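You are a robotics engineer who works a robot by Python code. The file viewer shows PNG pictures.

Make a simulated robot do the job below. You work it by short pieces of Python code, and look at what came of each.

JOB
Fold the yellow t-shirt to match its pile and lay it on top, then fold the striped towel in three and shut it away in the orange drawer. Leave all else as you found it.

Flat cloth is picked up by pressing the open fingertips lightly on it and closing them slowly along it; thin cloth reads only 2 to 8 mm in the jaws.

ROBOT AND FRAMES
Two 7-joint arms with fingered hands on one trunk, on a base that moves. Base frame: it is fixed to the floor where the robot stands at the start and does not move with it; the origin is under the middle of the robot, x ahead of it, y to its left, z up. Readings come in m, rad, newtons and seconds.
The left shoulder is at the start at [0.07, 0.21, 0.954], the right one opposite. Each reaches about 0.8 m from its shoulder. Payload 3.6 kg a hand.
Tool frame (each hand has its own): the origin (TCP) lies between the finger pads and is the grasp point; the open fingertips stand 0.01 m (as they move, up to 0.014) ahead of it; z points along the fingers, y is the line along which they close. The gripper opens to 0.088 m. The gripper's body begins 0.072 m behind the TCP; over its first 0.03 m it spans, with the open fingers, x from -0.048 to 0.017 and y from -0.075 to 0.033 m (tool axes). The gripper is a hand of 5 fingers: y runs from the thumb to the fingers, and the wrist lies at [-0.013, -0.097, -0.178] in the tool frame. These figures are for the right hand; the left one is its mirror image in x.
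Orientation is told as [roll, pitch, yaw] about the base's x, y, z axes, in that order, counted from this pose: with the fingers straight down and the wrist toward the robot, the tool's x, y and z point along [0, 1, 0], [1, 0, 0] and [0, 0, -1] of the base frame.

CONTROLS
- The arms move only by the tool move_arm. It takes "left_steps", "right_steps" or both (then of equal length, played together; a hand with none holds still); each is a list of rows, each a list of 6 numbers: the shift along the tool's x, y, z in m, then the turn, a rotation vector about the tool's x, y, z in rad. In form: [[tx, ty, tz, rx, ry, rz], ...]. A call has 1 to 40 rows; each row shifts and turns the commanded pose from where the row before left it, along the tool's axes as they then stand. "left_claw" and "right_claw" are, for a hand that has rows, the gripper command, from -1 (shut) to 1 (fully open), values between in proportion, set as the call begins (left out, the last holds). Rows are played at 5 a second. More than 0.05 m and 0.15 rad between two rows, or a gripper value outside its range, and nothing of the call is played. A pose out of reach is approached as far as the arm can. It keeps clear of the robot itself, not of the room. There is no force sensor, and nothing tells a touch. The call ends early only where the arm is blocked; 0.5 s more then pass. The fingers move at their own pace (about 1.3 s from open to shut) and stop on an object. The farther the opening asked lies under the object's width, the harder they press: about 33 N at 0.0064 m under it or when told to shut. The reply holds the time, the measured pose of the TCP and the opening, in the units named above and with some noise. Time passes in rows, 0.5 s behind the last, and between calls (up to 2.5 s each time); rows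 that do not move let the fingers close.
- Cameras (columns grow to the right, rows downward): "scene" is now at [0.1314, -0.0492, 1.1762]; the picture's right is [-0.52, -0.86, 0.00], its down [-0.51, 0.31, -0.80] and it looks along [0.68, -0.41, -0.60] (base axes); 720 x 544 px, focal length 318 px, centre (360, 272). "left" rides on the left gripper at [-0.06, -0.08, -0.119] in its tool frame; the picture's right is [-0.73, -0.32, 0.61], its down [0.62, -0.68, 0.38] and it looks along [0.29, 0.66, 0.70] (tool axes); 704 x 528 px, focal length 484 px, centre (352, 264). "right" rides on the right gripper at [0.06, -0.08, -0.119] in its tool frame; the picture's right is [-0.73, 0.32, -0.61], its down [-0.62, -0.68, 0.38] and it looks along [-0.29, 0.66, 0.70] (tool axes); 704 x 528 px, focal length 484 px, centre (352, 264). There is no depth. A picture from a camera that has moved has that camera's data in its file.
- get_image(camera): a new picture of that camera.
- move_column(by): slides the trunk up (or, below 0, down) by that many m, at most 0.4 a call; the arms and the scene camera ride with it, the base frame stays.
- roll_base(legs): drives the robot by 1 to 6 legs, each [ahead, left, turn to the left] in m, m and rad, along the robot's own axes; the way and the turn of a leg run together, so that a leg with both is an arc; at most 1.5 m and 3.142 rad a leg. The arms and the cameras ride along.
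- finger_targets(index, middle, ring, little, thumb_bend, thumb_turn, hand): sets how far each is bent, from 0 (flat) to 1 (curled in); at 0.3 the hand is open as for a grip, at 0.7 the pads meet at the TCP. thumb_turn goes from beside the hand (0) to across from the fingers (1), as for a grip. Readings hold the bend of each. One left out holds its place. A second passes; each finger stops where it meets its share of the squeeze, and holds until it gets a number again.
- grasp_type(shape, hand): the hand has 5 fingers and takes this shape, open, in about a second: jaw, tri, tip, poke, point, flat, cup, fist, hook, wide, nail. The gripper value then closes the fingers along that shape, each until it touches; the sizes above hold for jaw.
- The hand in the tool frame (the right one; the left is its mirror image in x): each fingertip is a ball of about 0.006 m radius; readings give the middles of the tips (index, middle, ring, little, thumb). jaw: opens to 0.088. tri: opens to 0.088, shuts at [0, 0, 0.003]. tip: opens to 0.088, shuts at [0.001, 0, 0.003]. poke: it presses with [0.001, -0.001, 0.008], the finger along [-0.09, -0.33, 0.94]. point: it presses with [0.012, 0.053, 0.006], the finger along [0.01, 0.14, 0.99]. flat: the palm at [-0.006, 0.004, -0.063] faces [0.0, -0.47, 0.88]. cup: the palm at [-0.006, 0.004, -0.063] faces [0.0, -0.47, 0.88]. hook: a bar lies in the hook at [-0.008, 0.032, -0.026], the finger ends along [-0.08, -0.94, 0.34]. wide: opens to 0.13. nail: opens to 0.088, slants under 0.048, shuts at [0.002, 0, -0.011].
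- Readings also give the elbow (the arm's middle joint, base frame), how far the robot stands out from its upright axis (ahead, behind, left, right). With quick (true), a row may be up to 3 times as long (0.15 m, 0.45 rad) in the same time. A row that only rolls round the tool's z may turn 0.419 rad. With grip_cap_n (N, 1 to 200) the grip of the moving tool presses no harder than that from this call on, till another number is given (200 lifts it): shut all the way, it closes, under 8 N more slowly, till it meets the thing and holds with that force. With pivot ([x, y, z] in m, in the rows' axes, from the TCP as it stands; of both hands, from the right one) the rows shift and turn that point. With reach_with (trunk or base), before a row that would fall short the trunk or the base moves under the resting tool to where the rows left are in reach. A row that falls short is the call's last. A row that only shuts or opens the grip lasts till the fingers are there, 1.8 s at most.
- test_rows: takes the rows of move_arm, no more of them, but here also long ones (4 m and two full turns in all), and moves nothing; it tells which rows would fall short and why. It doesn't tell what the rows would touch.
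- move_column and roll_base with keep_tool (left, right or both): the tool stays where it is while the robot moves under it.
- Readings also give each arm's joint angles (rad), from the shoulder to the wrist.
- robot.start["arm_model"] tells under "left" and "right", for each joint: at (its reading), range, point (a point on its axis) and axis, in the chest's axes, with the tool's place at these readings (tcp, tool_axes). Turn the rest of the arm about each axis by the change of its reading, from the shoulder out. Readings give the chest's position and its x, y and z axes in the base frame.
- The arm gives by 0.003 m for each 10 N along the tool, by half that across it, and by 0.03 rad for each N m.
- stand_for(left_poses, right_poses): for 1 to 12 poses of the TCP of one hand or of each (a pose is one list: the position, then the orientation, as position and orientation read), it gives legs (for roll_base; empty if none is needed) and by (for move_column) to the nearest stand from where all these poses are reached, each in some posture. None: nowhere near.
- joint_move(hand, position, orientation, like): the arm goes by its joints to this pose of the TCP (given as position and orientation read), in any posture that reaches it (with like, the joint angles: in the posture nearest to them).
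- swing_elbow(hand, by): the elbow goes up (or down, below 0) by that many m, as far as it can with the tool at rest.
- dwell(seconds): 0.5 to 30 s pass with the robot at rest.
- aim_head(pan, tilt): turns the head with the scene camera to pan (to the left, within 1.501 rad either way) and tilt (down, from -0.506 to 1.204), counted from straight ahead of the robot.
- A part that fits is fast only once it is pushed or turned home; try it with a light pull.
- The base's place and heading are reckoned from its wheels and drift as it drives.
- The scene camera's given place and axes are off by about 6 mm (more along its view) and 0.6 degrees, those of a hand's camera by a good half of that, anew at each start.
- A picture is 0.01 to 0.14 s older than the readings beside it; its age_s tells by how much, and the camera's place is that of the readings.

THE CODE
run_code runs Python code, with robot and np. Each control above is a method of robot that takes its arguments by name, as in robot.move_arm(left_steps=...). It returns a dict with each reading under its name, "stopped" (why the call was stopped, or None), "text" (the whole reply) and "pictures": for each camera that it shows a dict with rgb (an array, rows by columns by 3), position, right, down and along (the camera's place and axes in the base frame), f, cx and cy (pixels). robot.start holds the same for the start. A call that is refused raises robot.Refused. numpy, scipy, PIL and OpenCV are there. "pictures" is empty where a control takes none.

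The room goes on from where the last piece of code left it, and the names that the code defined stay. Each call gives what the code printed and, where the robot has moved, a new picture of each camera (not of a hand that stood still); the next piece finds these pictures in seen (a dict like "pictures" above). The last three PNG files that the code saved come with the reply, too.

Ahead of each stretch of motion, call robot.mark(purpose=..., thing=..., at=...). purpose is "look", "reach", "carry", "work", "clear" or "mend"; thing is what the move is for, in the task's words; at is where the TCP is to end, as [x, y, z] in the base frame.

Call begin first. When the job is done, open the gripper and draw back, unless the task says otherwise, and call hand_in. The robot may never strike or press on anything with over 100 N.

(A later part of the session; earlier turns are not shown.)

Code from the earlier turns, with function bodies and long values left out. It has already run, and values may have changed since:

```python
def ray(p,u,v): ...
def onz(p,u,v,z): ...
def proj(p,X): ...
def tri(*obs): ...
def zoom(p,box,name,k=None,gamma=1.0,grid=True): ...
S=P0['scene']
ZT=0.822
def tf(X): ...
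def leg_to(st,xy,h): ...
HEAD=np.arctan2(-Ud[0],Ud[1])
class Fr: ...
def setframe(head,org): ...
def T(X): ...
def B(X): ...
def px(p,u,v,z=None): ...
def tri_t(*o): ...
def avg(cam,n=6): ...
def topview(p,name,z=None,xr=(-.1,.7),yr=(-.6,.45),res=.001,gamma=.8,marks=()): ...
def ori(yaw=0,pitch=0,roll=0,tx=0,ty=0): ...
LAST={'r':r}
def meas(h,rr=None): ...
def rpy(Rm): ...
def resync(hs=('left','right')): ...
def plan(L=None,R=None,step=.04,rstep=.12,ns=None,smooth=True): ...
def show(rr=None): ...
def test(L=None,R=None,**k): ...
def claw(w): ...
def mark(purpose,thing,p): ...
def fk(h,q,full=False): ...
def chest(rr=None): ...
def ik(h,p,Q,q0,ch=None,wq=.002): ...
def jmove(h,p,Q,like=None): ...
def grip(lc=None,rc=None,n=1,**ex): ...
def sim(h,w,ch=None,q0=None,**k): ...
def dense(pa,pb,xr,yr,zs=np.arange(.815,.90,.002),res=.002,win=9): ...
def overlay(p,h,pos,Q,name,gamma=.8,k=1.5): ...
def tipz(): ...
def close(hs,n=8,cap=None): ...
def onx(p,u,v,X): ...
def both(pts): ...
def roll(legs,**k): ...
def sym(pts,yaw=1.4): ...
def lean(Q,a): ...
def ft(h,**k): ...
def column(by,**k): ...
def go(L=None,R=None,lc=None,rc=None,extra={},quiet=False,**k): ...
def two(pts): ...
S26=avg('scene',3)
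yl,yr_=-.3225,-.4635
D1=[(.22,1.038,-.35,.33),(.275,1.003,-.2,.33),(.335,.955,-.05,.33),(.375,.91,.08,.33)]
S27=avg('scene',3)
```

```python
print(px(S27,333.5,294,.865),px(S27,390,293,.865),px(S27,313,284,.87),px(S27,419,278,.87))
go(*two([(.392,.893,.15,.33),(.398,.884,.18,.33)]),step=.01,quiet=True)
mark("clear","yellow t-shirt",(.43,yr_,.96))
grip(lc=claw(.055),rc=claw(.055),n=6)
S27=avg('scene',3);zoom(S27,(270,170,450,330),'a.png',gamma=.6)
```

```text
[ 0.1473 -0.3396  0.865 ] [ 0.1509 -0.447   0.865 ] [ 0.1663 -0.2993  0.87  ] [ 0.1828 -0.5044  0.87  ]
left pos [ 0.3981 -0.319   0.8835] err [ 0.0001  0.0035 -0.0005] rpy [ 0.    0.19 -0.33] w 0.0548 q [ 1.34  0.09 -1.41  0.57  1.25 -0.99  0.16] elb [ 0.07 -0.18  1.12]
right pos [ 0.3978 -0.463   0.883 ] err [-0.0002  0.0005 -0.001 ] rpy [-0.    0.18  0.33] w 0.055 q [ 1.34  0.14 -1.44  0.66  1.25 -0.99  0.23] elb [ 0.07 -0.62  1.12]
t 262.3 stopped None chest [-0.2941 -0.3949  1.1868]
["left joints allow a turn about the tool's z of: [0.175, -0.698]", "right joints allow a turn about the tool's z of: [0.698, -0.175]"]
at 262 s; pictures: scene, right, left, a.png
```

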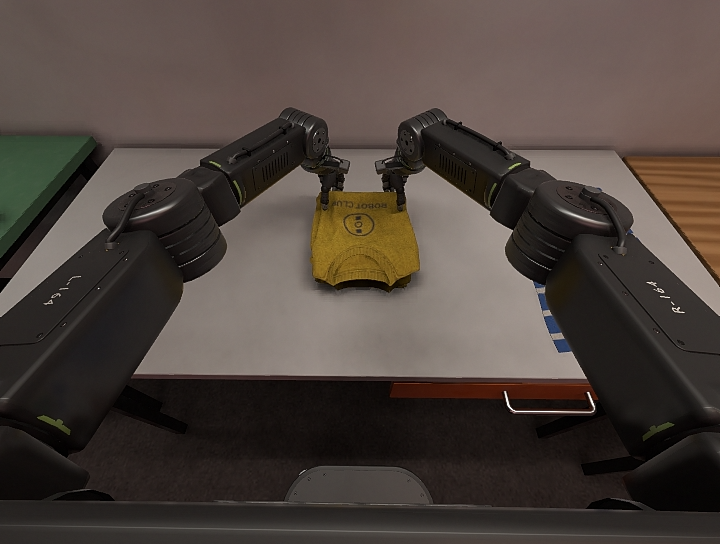

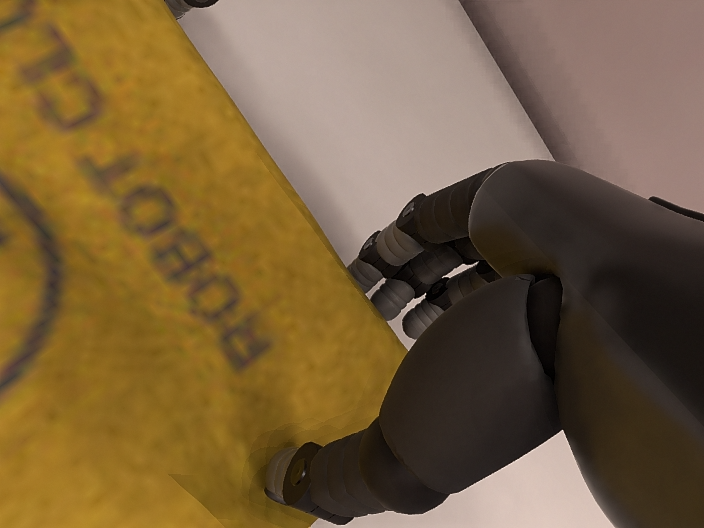

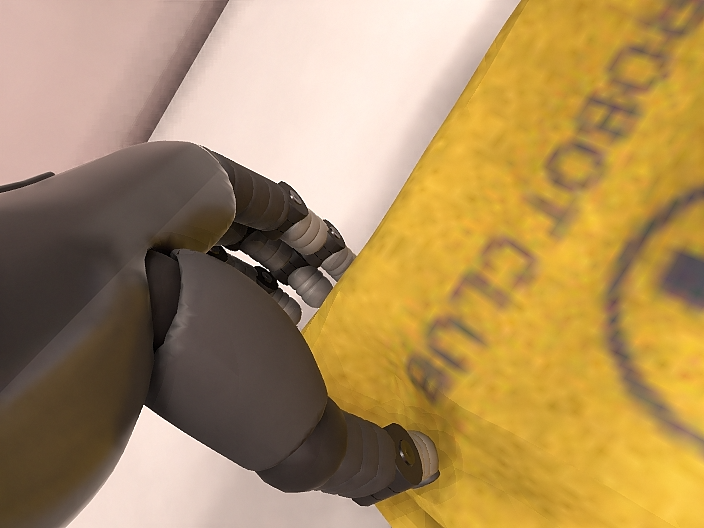

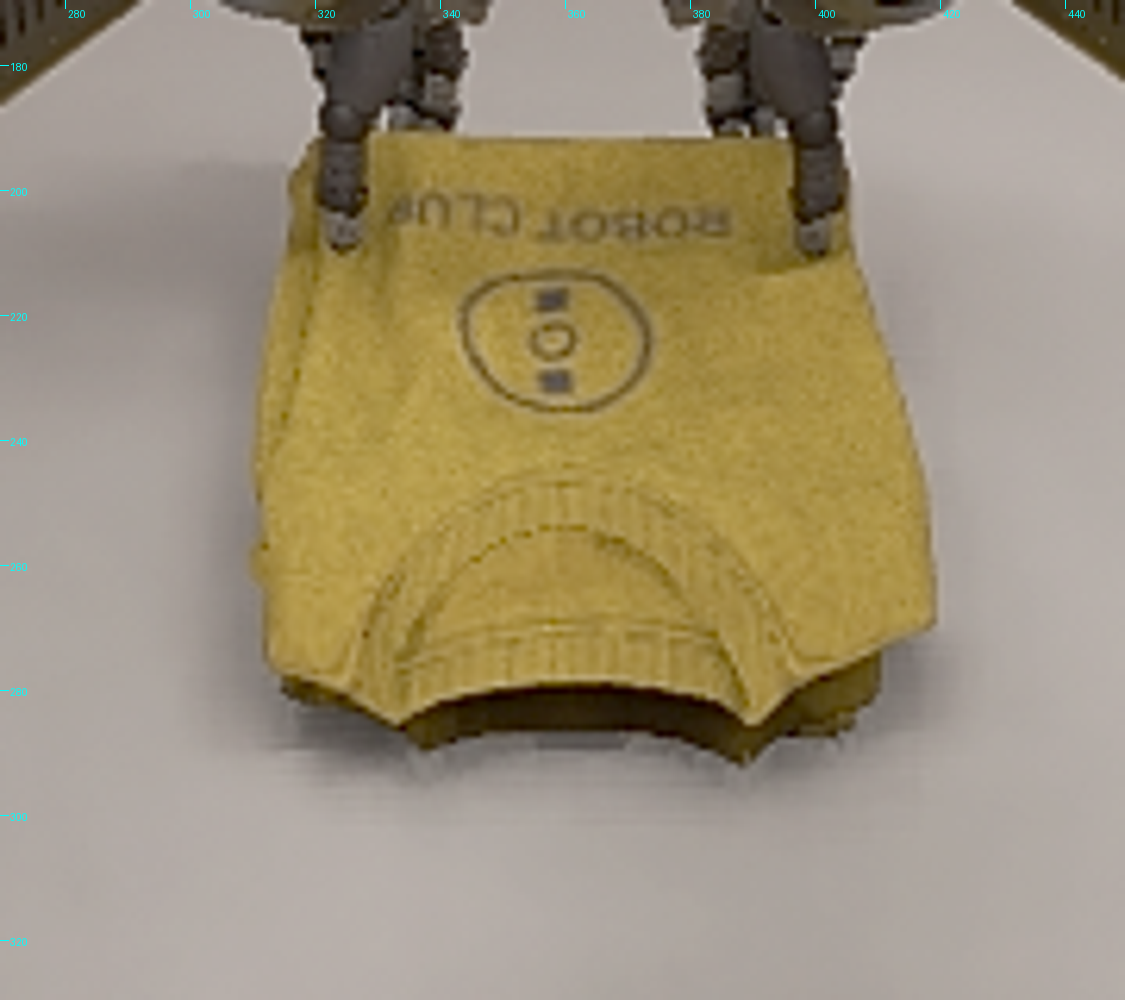

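```python
go(*two([(.410,.895,.08,.33),(.42,.94,-.1,.35)]),step=.01,quiet=True)
P28={c:avg(c,3) for c in('scene','left','right')}
zoom(P28['scene'],(270,160,450,320),'a.png',gamma=.6)
```

```text
at 265 s; pictures: scene, right, left, a.png
```

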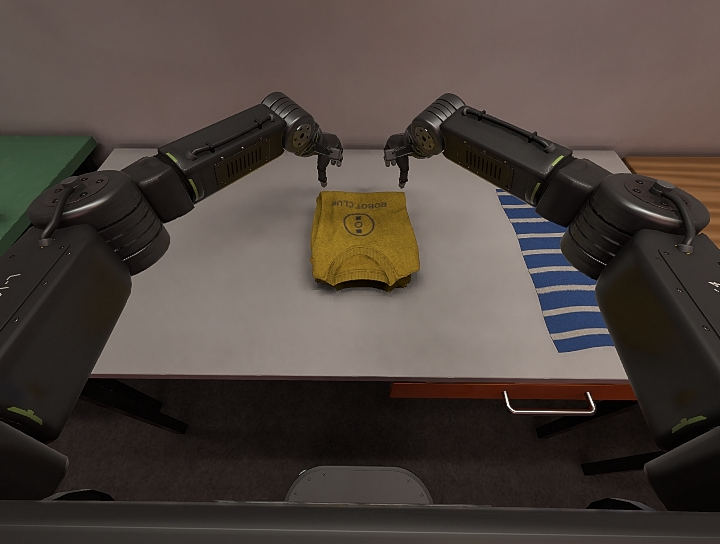

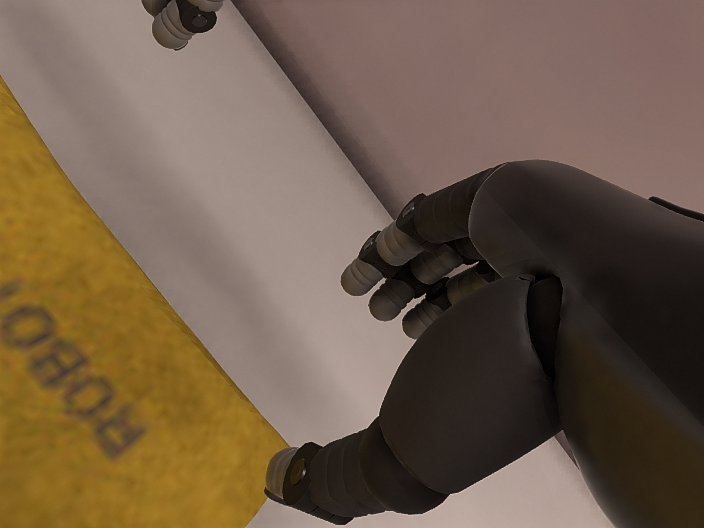

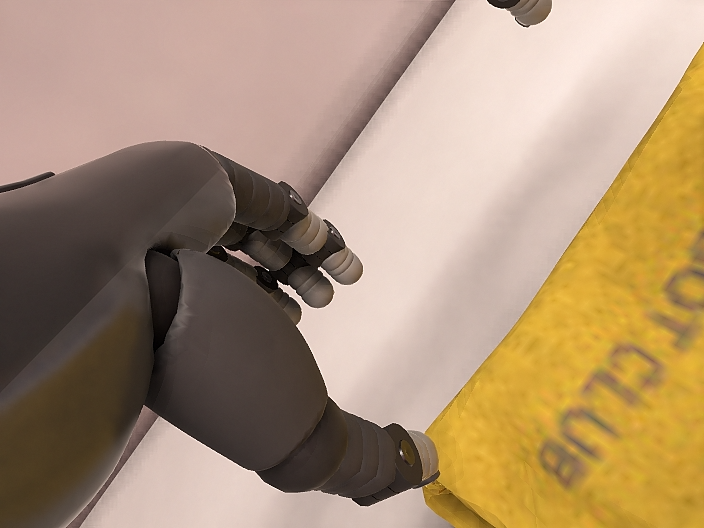

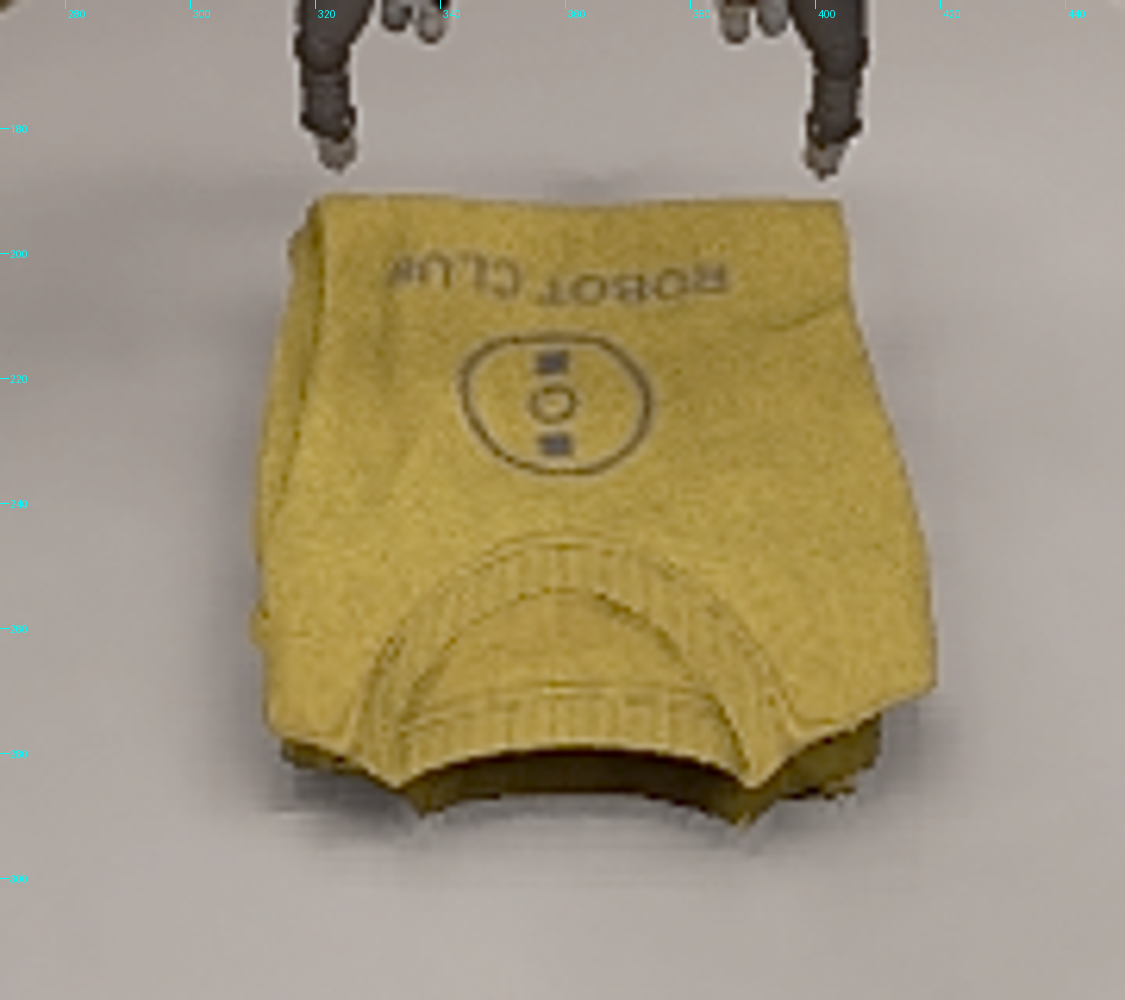

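```python
S28=P28['scene']
print('packet',px(S28,320,191,.885),px(S28,404,192,.885),px(S28,312,275,.875),px(S28,419,268,.875),px(S28,333.5,285,.87))
print('towel NL',px(S26,545,362),'NR',px(S26,687,359),'FL',px(S28,497,188))
print('handle',px(S26,500,415,.745),px(S26,579,416,.745))
# start pictures in the table frame used then (u along the edge from the right corner, w inward)
print('leg',tf(onz(S,415,466,0)),'wood leg',tf(onz(S,452,522,0)),'wood corner',[tf(onz(S,505,352,z)) for z in(.75,.8)])
print('base front',[T(onz(S26,360,467,z))-T(LAST['r']['chest position']) for z in(.2,.3,.4)],[T(onz(S26,429,500,z))-T(LAST['r']['chest position']) for z in(.2,.3,.4)])
print('table right edge',px(S28,615,150),px(S26,715,320))
```

```text
packet [ 0.4168 -0.2929  0.885 ] [ 0.4157 -0.4893  0.885 ] [ 0.1844 -0.2962  0.875 ] [ 0.2038 -0.5057  0.875 ] [ 0.165  -0.3388  0.87  ]
towel NL [ 0.0534 -0.7541  0.822 ] NR [ 0.063  -1.0363  0.822 ] FL [ 0.5084 -0.7495  0.822 ]
handle [-0.029  -0.6737  0.745 ] [-0.0289 -0.8318  0.745 ]
leg [0.0387 0.0242] wood leg [-0.0925 -0.0978] wood corner [array([-0.0508, -0.079 ]), array([-0.0354, -0.1261])]
base front [array([ 0.2097,  0.0021, -0.9873]), array([ 0.2028,  0.002 , -0.8873]), array([ 0.1959,  0.0019, -0.7873])] [array([ 0.1235, -0.2163, -0.9873]), array([ 0.1236, -0.1987, -0.8873]), array([ 0.1237, -0.1811, -0.7873])]
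table right edge [ 0.6832 -1.1396  0.822 ] [ 0.1497 -1.1457  0.822 ]
at 265 s; pictures: none, as the robot has not moved
```

```python
yl,yr_=-.395+.15,-.395-.15
mark("reach","striped towel",(.49,-1.01,.84))
go(*two([(.36,1.02,-.2,.3)]),lc=claw(.045),rc=claw(.045),step=.035,quiet=True)
roll([[.035,-.49,0]]);resync()
P29={c:avg(c,3) for c in('scene','left','right')}
topview(P29['scene'],'a.png',z=ZT+.002,xr=(-.1,.6),yr=(-1.2,-.25),res=.0007,gamma=.65)
```

```text
left pos [ 0.3977 -0.7363  1.0201] err [0.0003 0.0042 0.0001] rpy [ 0.01 -0.19 -0.3 ] w 0.0447 q [ 1.43  0.71 -1.4   1.55  0.98 -0.93  0.66] elb [ 0.05 -0.5   1.16]
right pos [ 0.397  -1.038   1.0208] err [-0.0004  0.0025  0.0008] rpy [-0.   -0.2   0.31] w 0.0448 q [ 1.47  0.76 -1.46  1.58  0.99 -0.9   0.7 ] elb [ 0.05 -1.28  1.17]
t 270.6 stopped None chest [-0.2563 -0.8888  1.1895]
at 271 s; pictures: scene, right, left, a.png
```

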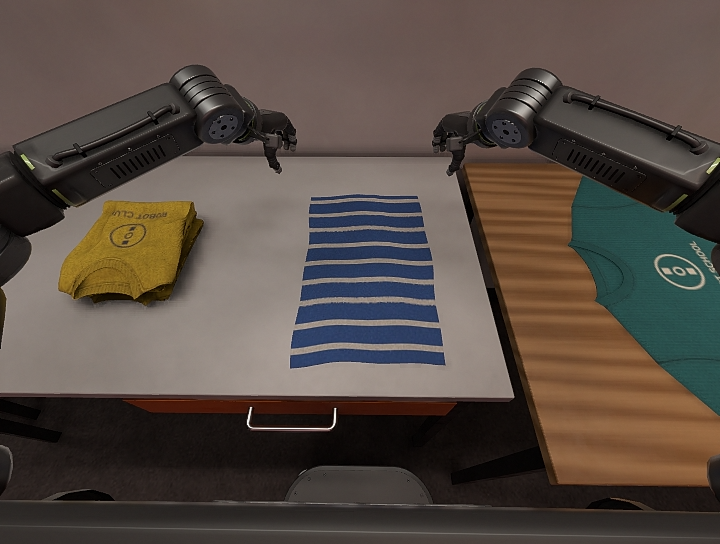

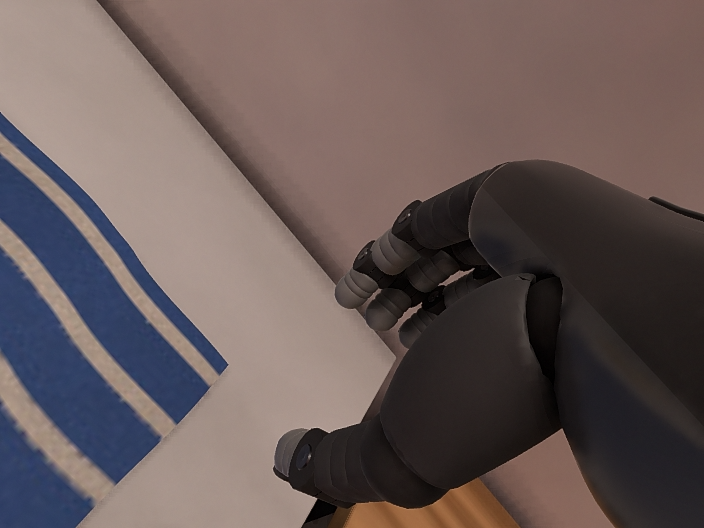

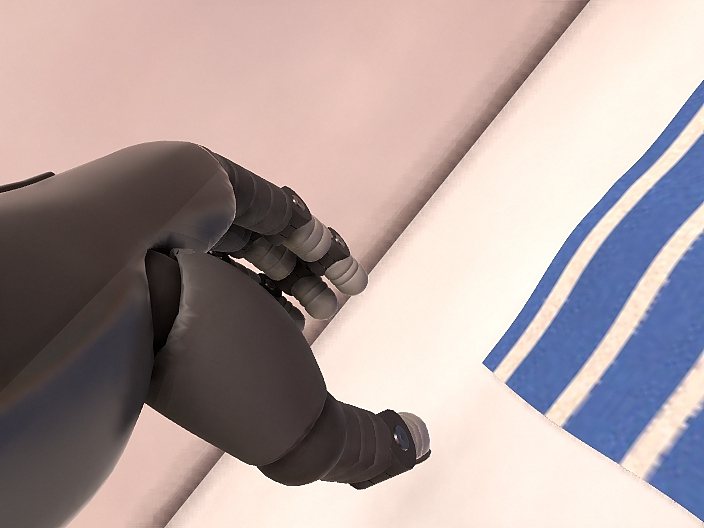

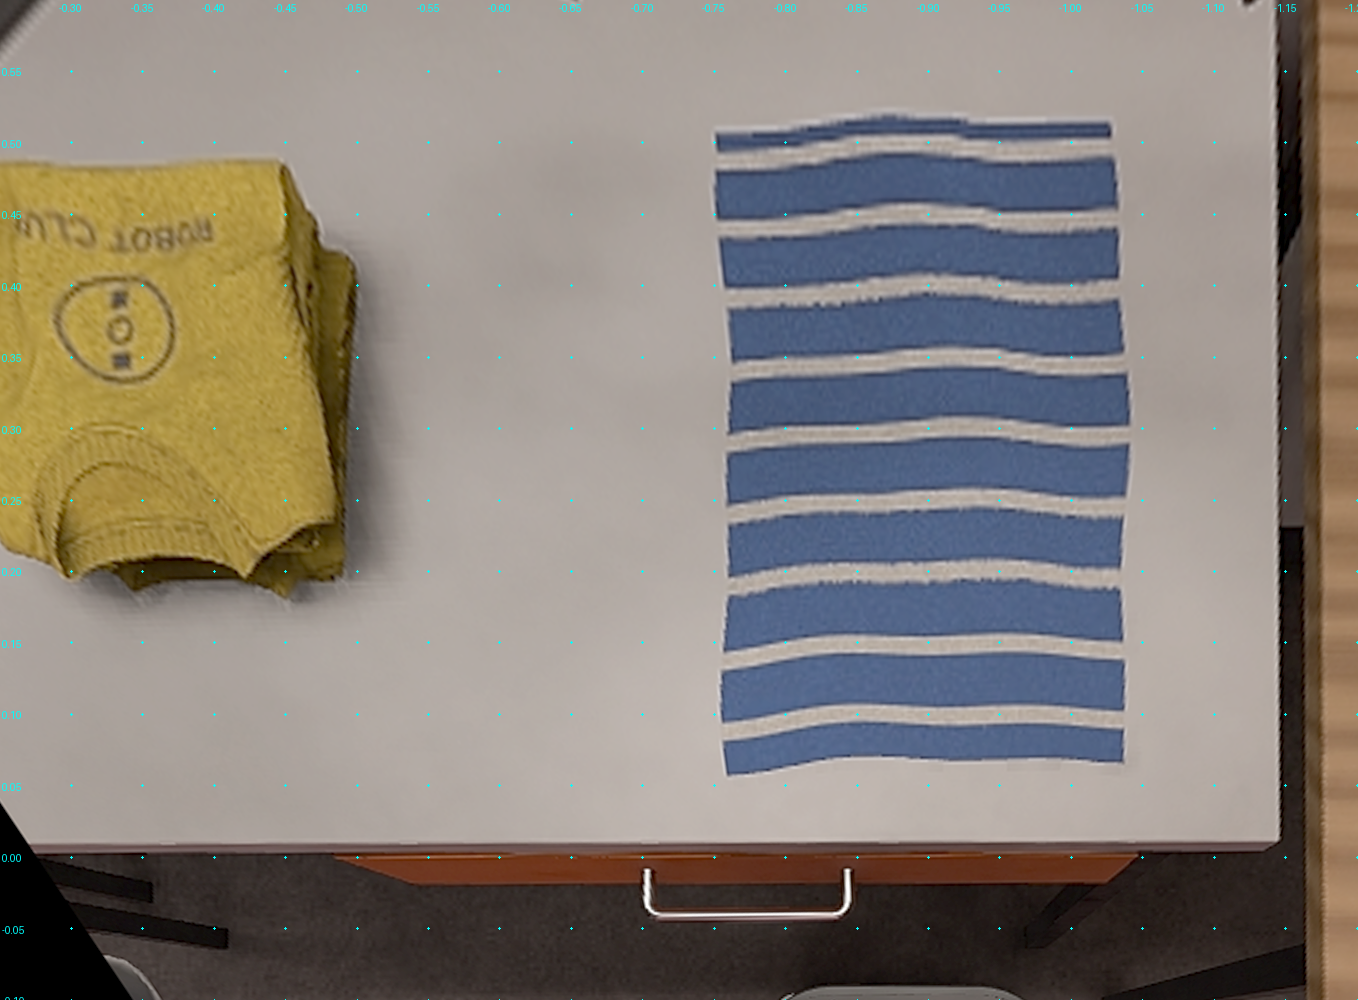

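```python
S29,L29,R29=P29['scene'],P29['left'],P29['right']
cl=px(L29,483,363,ZT+.002);cr=px(R29,228,366,ZT+.002);print(cl,cr,px(S29,310.5,196.5,ZT+.002),px(S29,418,195.5,ZT+.002),px(S29,290.5,368,ZT+.002),px(S29,445,365.5,ZT+.002))
Ql,Qr=ori(-.12),ori(.12)
gl=np.array([cl[0]-.017,cl[1]-.022,.831]);gr=np.array([cr[0]-.017,cr[1]+.022,.831])
c,C=chest()
for dz in(-.1,-.13,-.16):
  for h,p,Q in(('left',gl,Ql),('right',gr,Qr),('right',[.225,gr[1],.85],ori(.2,-.8)),('right',[.3,gr[1],.92],ori(.2,-.5)),('right',[.09,gr[1],.85],ori(.3,-.8))):
    x,e=ik(h,np.array(p),Q,LAST['r'][h+'_joint angles'],(c+[0,0,dz],C));print(dz,h,np.round(p,2),x.round(2),round(e,3))
```

```text
[ 0.5106 -0.7503  0.824 ] [ 0.5167 -1.0266  0.824 ] [ 0.5078 -0.75    0.824 ] [ 0.5147 -1.0299  0.824 ] [ 0.0573 -0.7602  0.824 ] [ 0.065 -1.036  0.824]
-0.1 left [ 0.49 -0.77  0.83] [ 1.39  0.04 -1.32  0.35  1.14 -0.85  0.23] 0.0
-0.1 right [ 0.5  -1.    0.83] [ 1.4   0.04 -1.34  0.3   1.19 -0.84  0.19] 0.001
-0.1 right [ 0.22 -1.    0.85] [ 0.84  0.98 -1.52  2.32 -0.6  -1.18  1.65] 0.0
-0.1 right [ 0.3  -1.    0.92] [ 1.2   0.9  -1.36  2.17  0.28 -1.13  1.28] 0.0
-0.1 right [ 0.09 -1.    0.85] [ 0.69  1.08 -1.86  2.49 -1.16 -1.32  1.8 ] 0.029
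-0.13 left [ 0.49 -0.77  0.83] [ 1.43  0.08 -1.34  0.45  1.14 -0.92  0.28] 0.0
-0.13 right [ 0.5  -1.    0.83] [ 1.44  0.09 -1.36  0.41  1.18 -0.9   0.26] 0.0
-0.13 right [ 0.22 -1.    0.85] [ 0.87  1.   -1.47  2.39 -0.5  -1.2   1.59] 0.0
-0.13 right [ 0.3  -1.    0.92] [ 1.28  0.91 -1.35  2.19  0.37 -1.16  1.25] 0.0
-0.13 right [ 0.09 -1.    0.85] [ 0.69  1.09 -1.83  2.49 -1.21 -1.3   1.82] 0.05
-0.16 left [ 0.49 -0.77  0.83] [ 1.48  0.1  -1.33  0.49  1.15 -0.97  0.3 ] 0.0
-0.16 right [ 0.5  -1.    0.83] [ 1.49  0.12 -1.36  0.46  1.19 -0.96  0.28] 0.0
-0.16 right [ 0.22 -1.    0.85] [ 0.93  1.01 -1.43  2.45 -0.4  -1.22  1.53] 0.0
-0.16 right [ 0.3  -1.    0.92] [ 1.37  0.91 -1.34  2.19  0.46 -1.19  1.23] 0.0
-0.16 right [ 0.09 -1.    0.85] [ 0.7   1.1  -1.8   2.49 -1.25 -1.28  1.85] 0.07
at 271 s; pictures: none, as the robot has not moved
```

```python
gl=np.array([.491,-.772,.8305]);gr=np.array([.497,-1.007,.8305])
mark("reach","striped towel",gr)
go([(gl+[0,0,.16],Ql)],[(gr+[0,0,.16],Qr)],lc=claw(.04),rc=claw(.04),step=.035,quiet=True)
column(-.12)
L30,R30=avg('left',2),avg('right',2)
overlay(L30,'left',gl,Ql,'a.png');overlay(R30,'right',gr,Qr,'b.png')
```

```text
left pos [ 0.4933 -0.7711  0.8705] err [0. 0. 0.] rpy [-0.    0.   -0.12] w 0.039 q [ 1.48  0.12 -1.37  0.51  1.18 -0.96  0.31] elb [ 0.11 -0.67  1.05]
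right pos [ 0.4978 -1.0059  0.8708] err [0. 0. 0.] rpy [ 0.   -0.    0.12] w 0.0401 q [ 1.49  0.16 -1.41  0.55  1.21 -0.95  0.33] elb [ 0.12 -1.12  1.05]
t 274.2 stopped None chest [-0.2554 -0.887   1.0722]
at 274 s; pictures: scene, right, left, a.png, b.png
```

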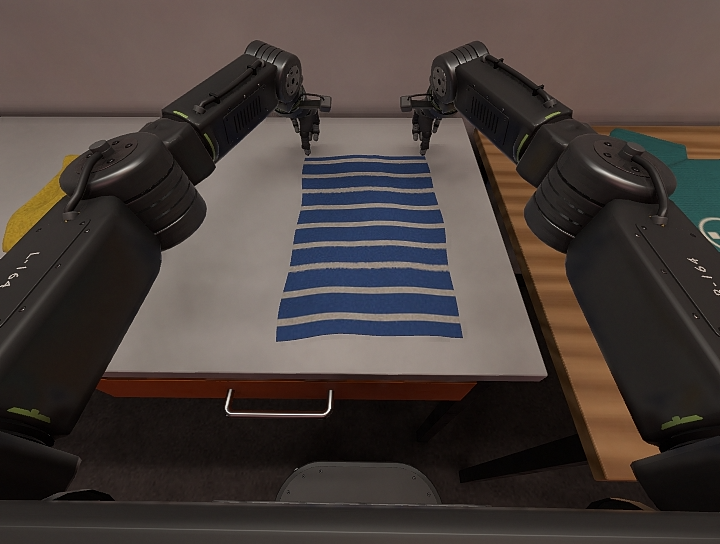

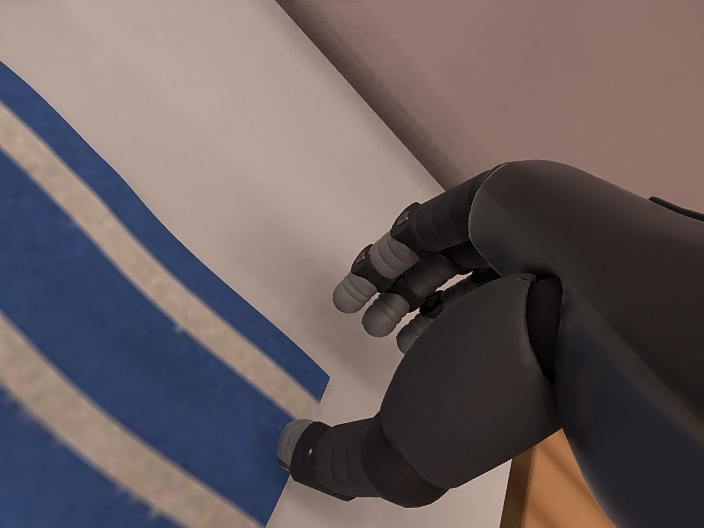

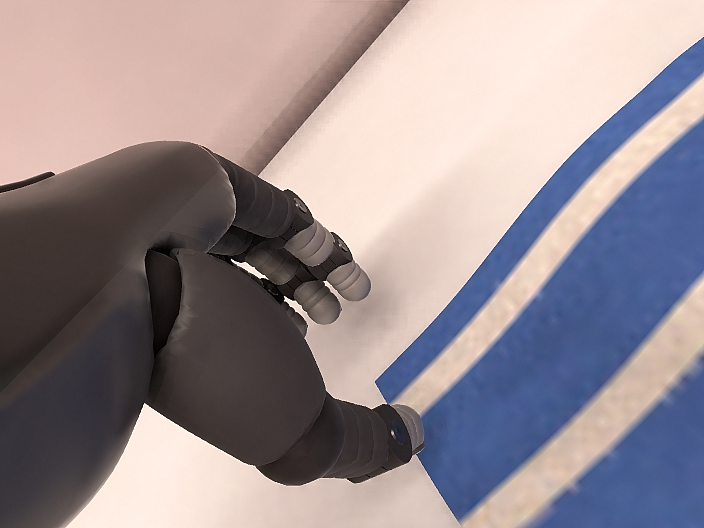

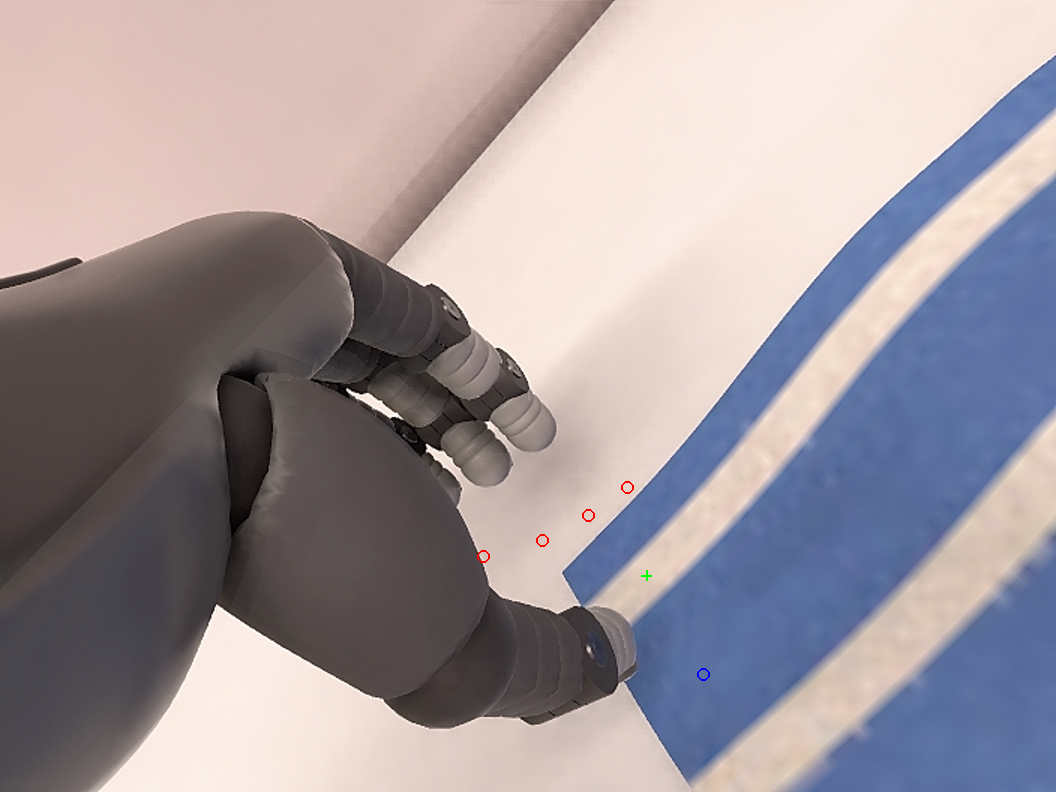

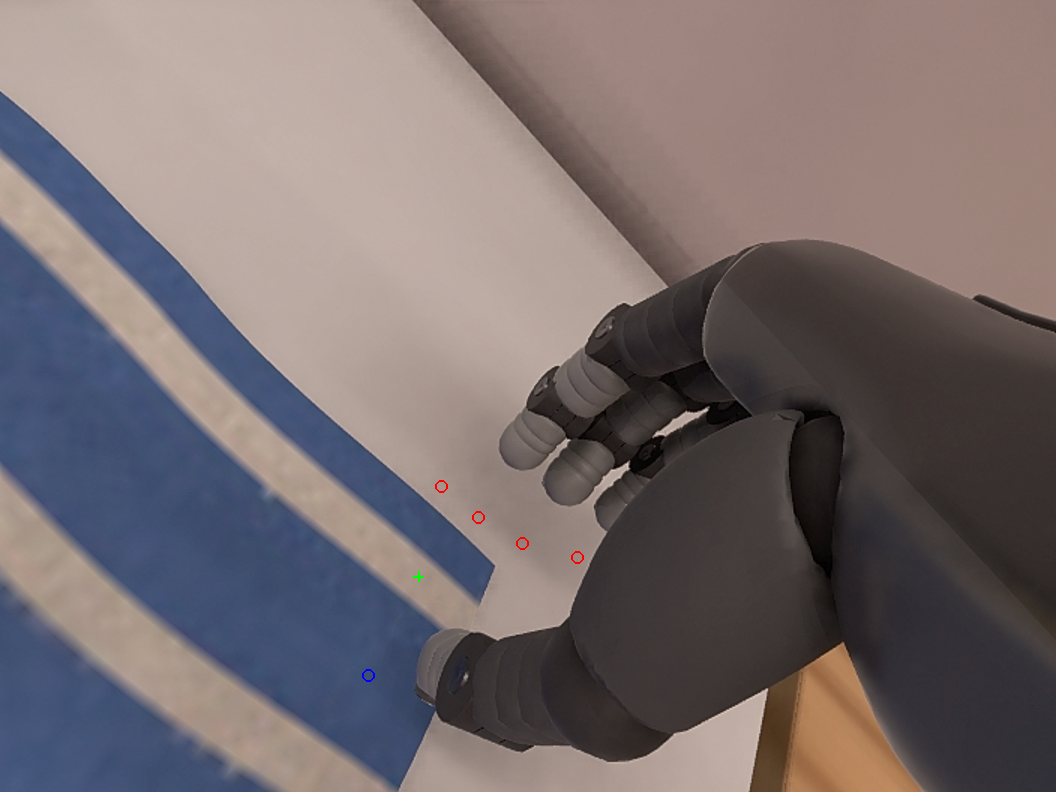

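```python
gl=np.array([.492,-.772,.8302]);gr=np.array([.497,-1.007,.8302])
go([gl],[gr],step=.014,quiet=True);tipz()
close('lr',n=8,cap=10);tipz()
print(LAST['r']['left_fingertips'],LAST['r']['right_fingertips'])
```

```text
left tip bottoms [0.8215 0.8216 0.8232 0.8357 0.823 ] bend [0.52, 0.52, 0.52, 0.51, 0.51, 1.0]
right tip bottoms [0.8211 0.8213 0.8247 0.8335 0.8219] bend [0.52, 0.52, 0.52, 0.52, 0.51, 1.0]
left pos [ 0.4927 -0.7714  0.8324] err [0.0007 0.0006 0.0022] rpy [-0.   -0.   -0.12] w 0.0 q [ 1.42  0.09 -1.36  0.46  1.16 -0.89  0.3 ] elb [ 0.11 -0.68  1.03]
right pos [ 0.4959 -1.007   0.8314] err [-0.0011 -0.      0.0012] rpy [ 0.   -0.01  0.12] w 0.0 q [ 1.43  0.14 -1.4   0.49  1.19 -0.88  0.3 ] elb [ 0.12 -1.11  1.03]
t 277.6 stopped None chest [-0.2575 -0.8869  1.0718]
["left joints allow a turn about the tool's z of: [0.175, -0.349]", "right joints allow a turn about the tool's z of: [0.349, -0.175]"]
left tip bottoms [0.8236 0.8228 0.8255 0.8372 0.8232] bend [0.71, 0.71, 0.72, 0.72, 0.68, 1.0]
right tip bottoms [0.8212 0.8223 0.8248 0.8349 0.822 ] bend [0.68, 0.71, 0.72, 0.72, 0.7, 1.0]
[[-0.0073, -0.0015, 0.0028], [0.008, 0.0018, 0.0036], [0.0228, -0.0008, 0.0008], [0.036, -0.0003, -0.0109], [0.001, -0.0105, 0.0032]] [[0.0048, 0.0036, 0.0042], [-0.0103, 0.0014, 0.0031], [-0.0236, -0.0004, 0.0006], [-0.0358, 0.0, -0.0096], [0.0012, -0.0104, 0.0033]]
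at 278 s; pictures: scene, right, left
```

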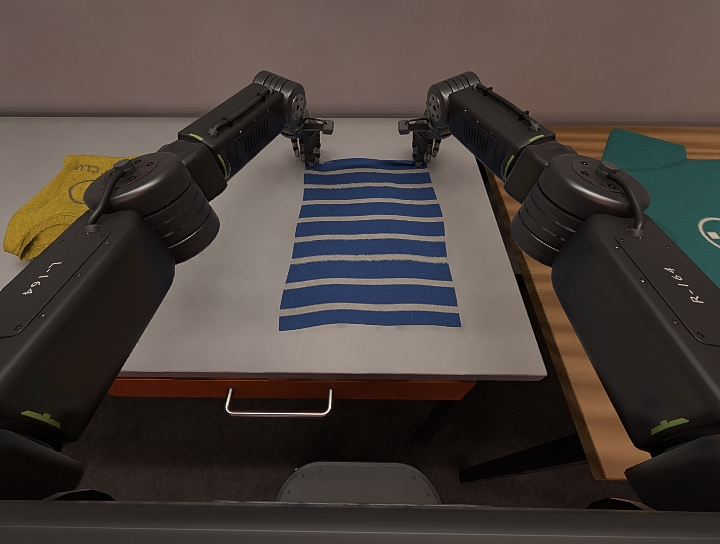

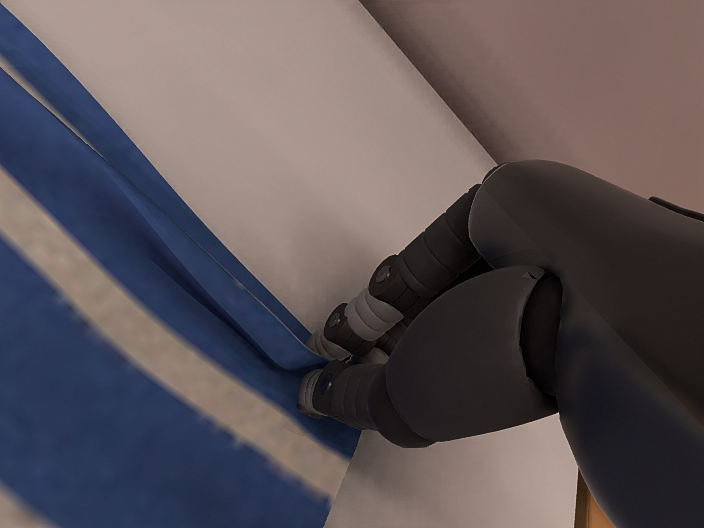

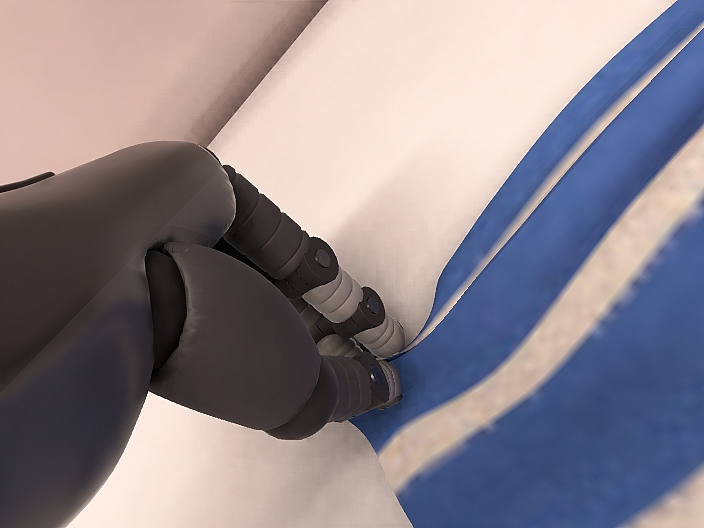

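```python
S31=seen['scene'];nl=px(S31,279,331,ZT+.002);nr=px(S31,461,327,ZT+.002);print(nl,nr,px(S31,360,324,ZT+.002))
yl,yr_=-.775,-1.011
Xn=(nl[0]+nr[0])/2+.002
def tw(pts,dx=.003): return [((x-dx,yl,z),ori(-yw,pt)) for x,z,pt,yw in pts],[((x+dx,yr_,z),ori(yw,pt)) for x,z,pt,yw in pts]
T1=[(.482,.865,-.1,.12),(.425,.90,-.35,.12),(.345,.89,-.6,.12),(Xn+.197,.85,-.8,.12)]
mark("work","striped towel",(Xn+.197,yr_,.85))
go(*tw(T1),step=.016)
S31=avg('scene',3);topview(S31,'a.png',z=ZT+.004,xr=(0,.55),yr=(-1.15,-.6),res=.0006,gamma=.65)
```

```text
[ 0.0732 -0.7607  0.824 ] [ 0.0831 -1.037   0.824 ] [ 0.0863 -0.8831  0.824 ]
left pos [ 0.2735 -0.7738  0.8473] err [-0.0006  0.0012 -0.0027] rpy [-0.   -0.8  -0.12] w 0.0 q [ 1.01  0.85 -1.56  2.19 -0.44 -1.23  1.65] elb [-0.01 -0.46  0.95]
right pos [ 0.28   -1.0113  0.8499] err [-0.0001 -0.0003 -0.0001] rpy [-0.   -0.8   0.11] w 0.0 q [ 1.04  0.91 -1.58  2.2  -0.44 -1.21  1.68] elb [-0.01 -1.32  0.96]
t 283.0 stopped None chest [-0.2572 -0.8871  1.0693]
["left joints allow a turn about the tool's z of: [1.745, -1.047]", "right joints allow a turn about the tool's z of: [1.047, -1.745]"]
at 283 s; pictures: scene, right, left, a.png
```

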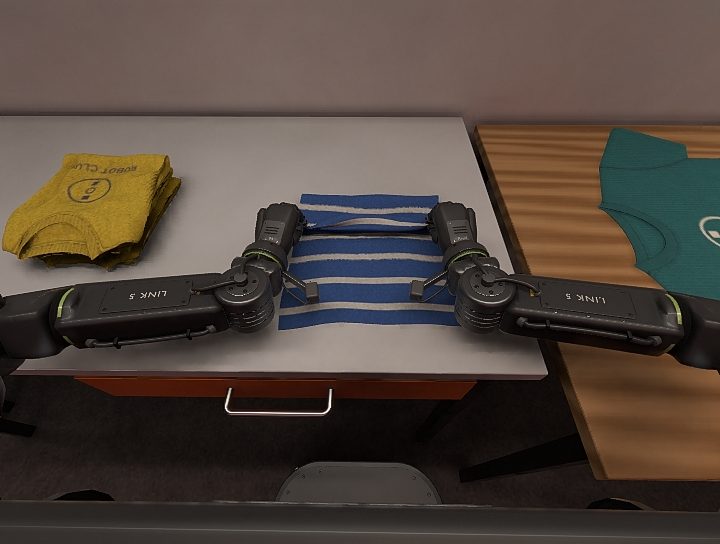

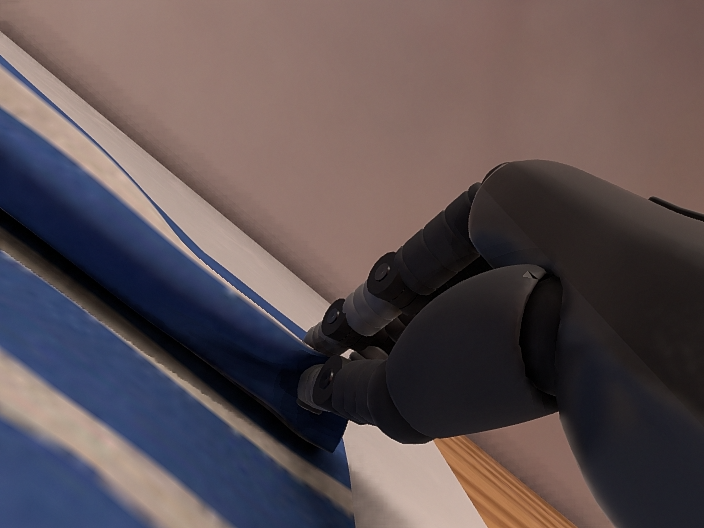

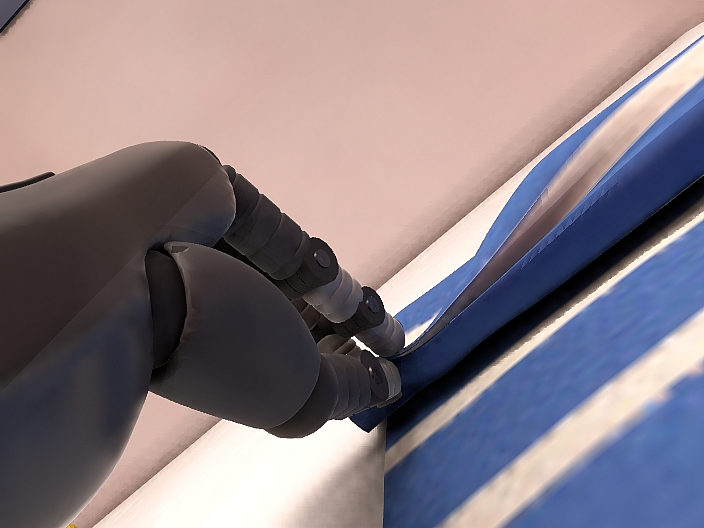

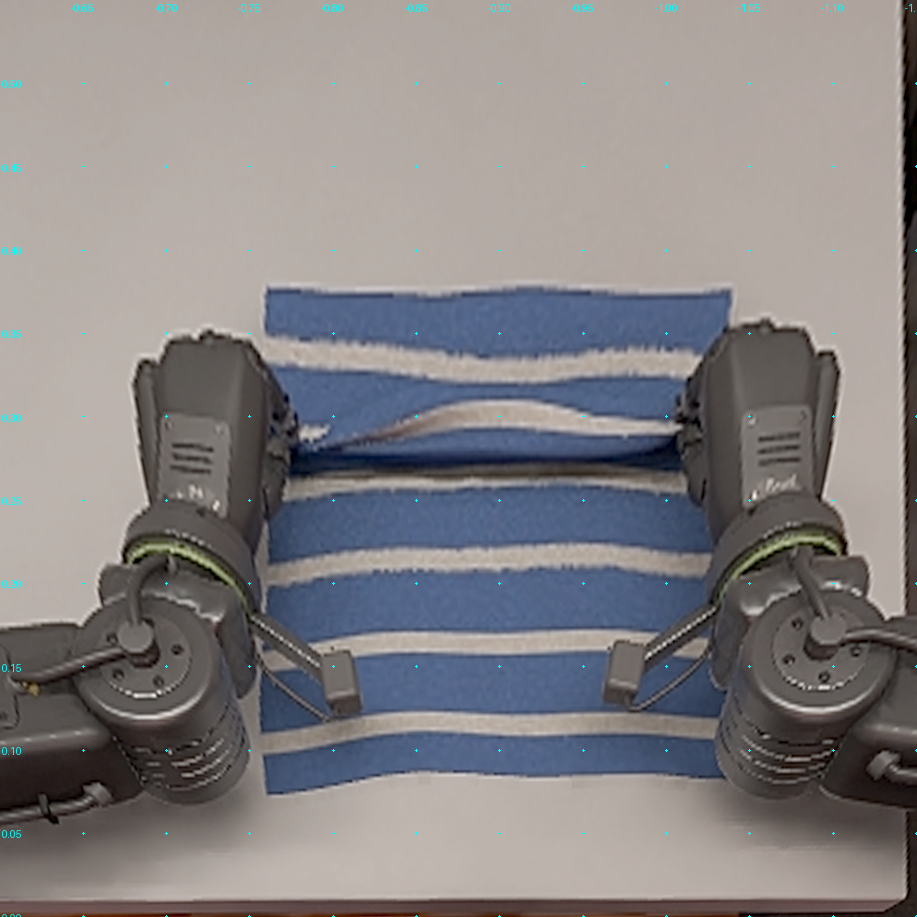

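```python
go(*tw([(Xn+.209,.849,-.85,.12)]),ns=[2],quiet=True)
mark("clear","striped towel",(.24,yr_,.87))
grip(lc=claw(.035),rc=claw(.035),n=4)
S31=avg('scene',2);topview(S31,'a.png',z=ZT+.004,xr=(0,.55),yr=(-1.15,-.6),res=.0006,gamma=.65)
```

```text
left pos [ 0.2854 -0.7744  0.8476] err [-0.0007  0.0006 -0.0014] rpy [-0.01 -0.85 -0.11] w 0.0347 q [ 1.    0.84 -1.55  2.14 -0.52 -1.2   1.69] elb [-0.   -0.47  0.94]
right pos [ 0.2919 -1.0115  0.8499] err [-0.0002 -0.0005  0.0009] rpy [-0.01 -0.84  0.12] w 0.0351 q [ 1.02  0.89 -1.57  2.15 -0.5  -1.19  1.71] elb [-0.   -1.31  0.96]
t 285.8 stopped None chest [-0.2573 -0.8871  1.0693]
["left joints allow a turn about the tool's z of: [1.92, -1.222]", "right joints allow a turn about the tool's z of: [1.222, -1.745]"]
at 286 s; pictures: scene, right, left, a.png
```

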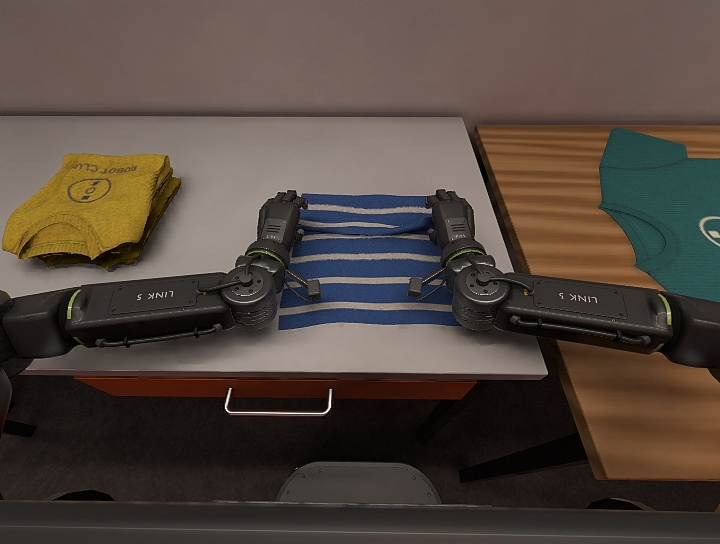

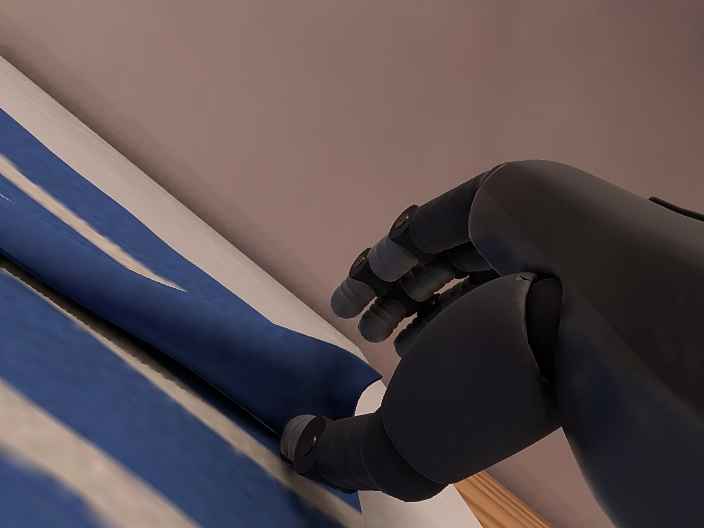

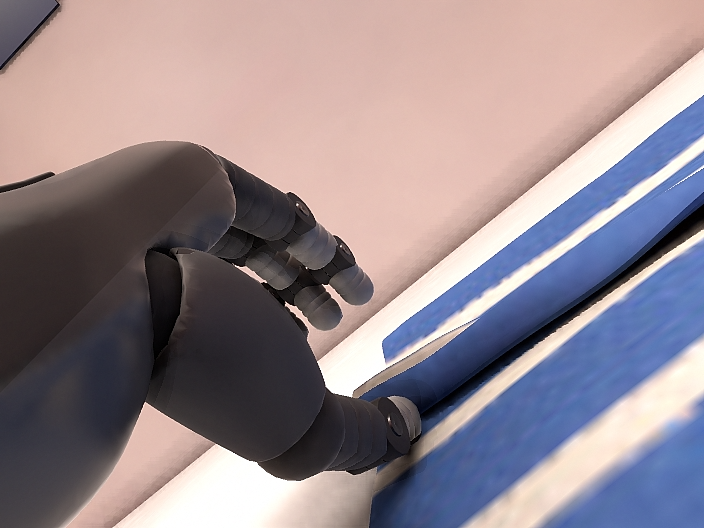

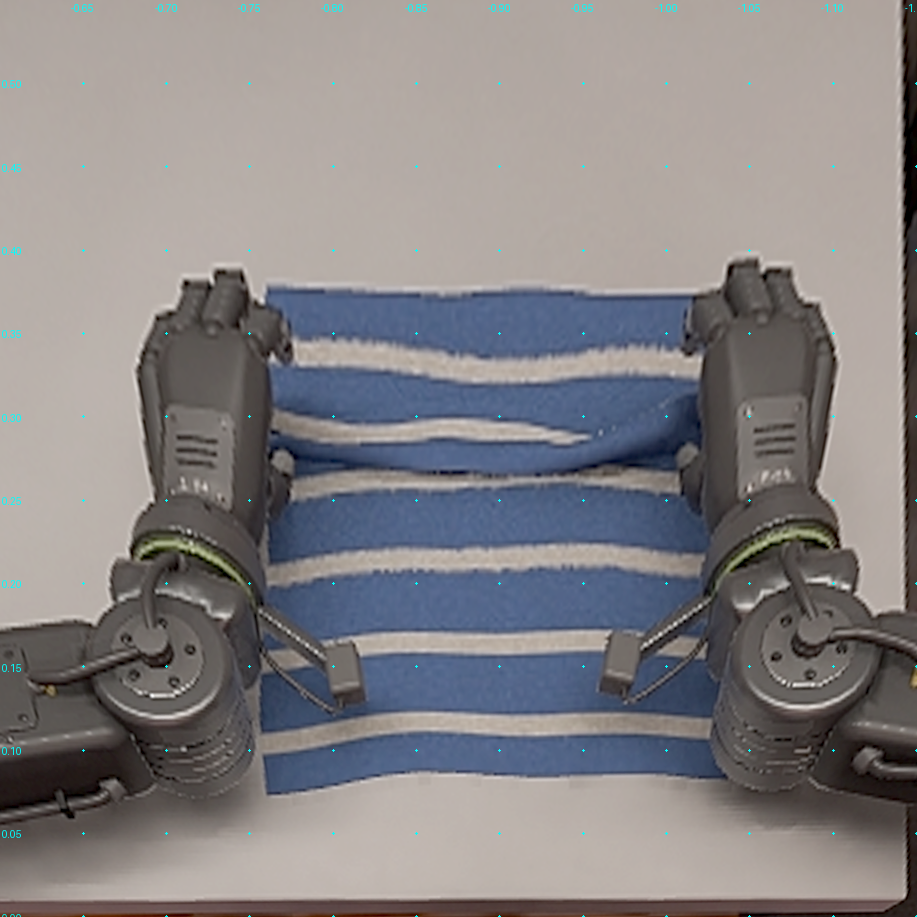

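```python
go(*tw([(.265,.858,-.85,.12),(.255,.895,-.7,.12)]),step=.015,quiet=True)
roll([[-.12,0,0]]);resync()
S32=avg('scene',3);topview(S32,'a.png',z=ZT+.004,xr=(0,.55),yr=(-1.15,-.6),res=.0006,gamma=.65)
gl=np.array([.36,-.783,.831]);gr=np.array([.36,-1.016,.831])
mark("reach","striped towel",gr)
go([((.27,-.78,.90),ori(-.12,-.3)),(gl+[0,0,.045],Ql)],[((.27,-1.014,.90),ori(.12,-.3)),(gr+[0,0,.045],Qr)],lc=claw(.028),rc=claw(.028),step=.035)
L33,R33=avg('left',2),avg('right',2)
overlay(L33,'left',gl,Ql,'b.png');overlay(R33,'right',gr,Qr,'c.png')
```

```text
left pos [ 0.1303 -0.7736  0.8945] err [-0.0034  0.003  -0.0005] rpy [-0.   -0.7  -0.12] w 0.0353 q [ 1.11  0.9  -1.49  2.36 -0.17 -1.32  1.51] elb [-0.12 -0.45  0.98]
right pos [ 0.1351 -1.0139  0.8953] err [-0.0043 -0.0012  0.0003] rpy [-0.   -0.7   0.12] w 0.0351 q [ 1.15  0.96 -1.52  2.36 -0.16 -1.3   1.54] elb [-0.12 -1.33  0.99]
t 288.9 stopped None chest [-0.3799 -0.888   1.0703]
left pos [ 0.3604 -0.7859  0.876 ] err [ 0.0004 -0.0029  0.    ] rpy [-0.    0.   -0.12] w 0.028 q [ 1.48  0.18 -1.36  0.69  1.11 -1.02  0.44] elb [-0.   -0.65  1.05]
right pos [ 0.362  -1.0177  0.8761] err [ 0.002  -0.0017  0.0001] rpy [0.   0.   0.13] w 0.0287 q [ 1.49  0.28 -1.42  0.76  1.18 -1.    0.43] elb [-0.01 -1.15  1.06]
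t 290.9 stopped None chest [-0.3775 -0.889   1.0703]
["left joints allow a turn about the tool's z of: [0.349, -0.524]", "right joints allow a turn about the tool's z of: [0.698, -0.349]"]
at 291 s; pictures: scene, right, left, a.png, b.png, c.png
```

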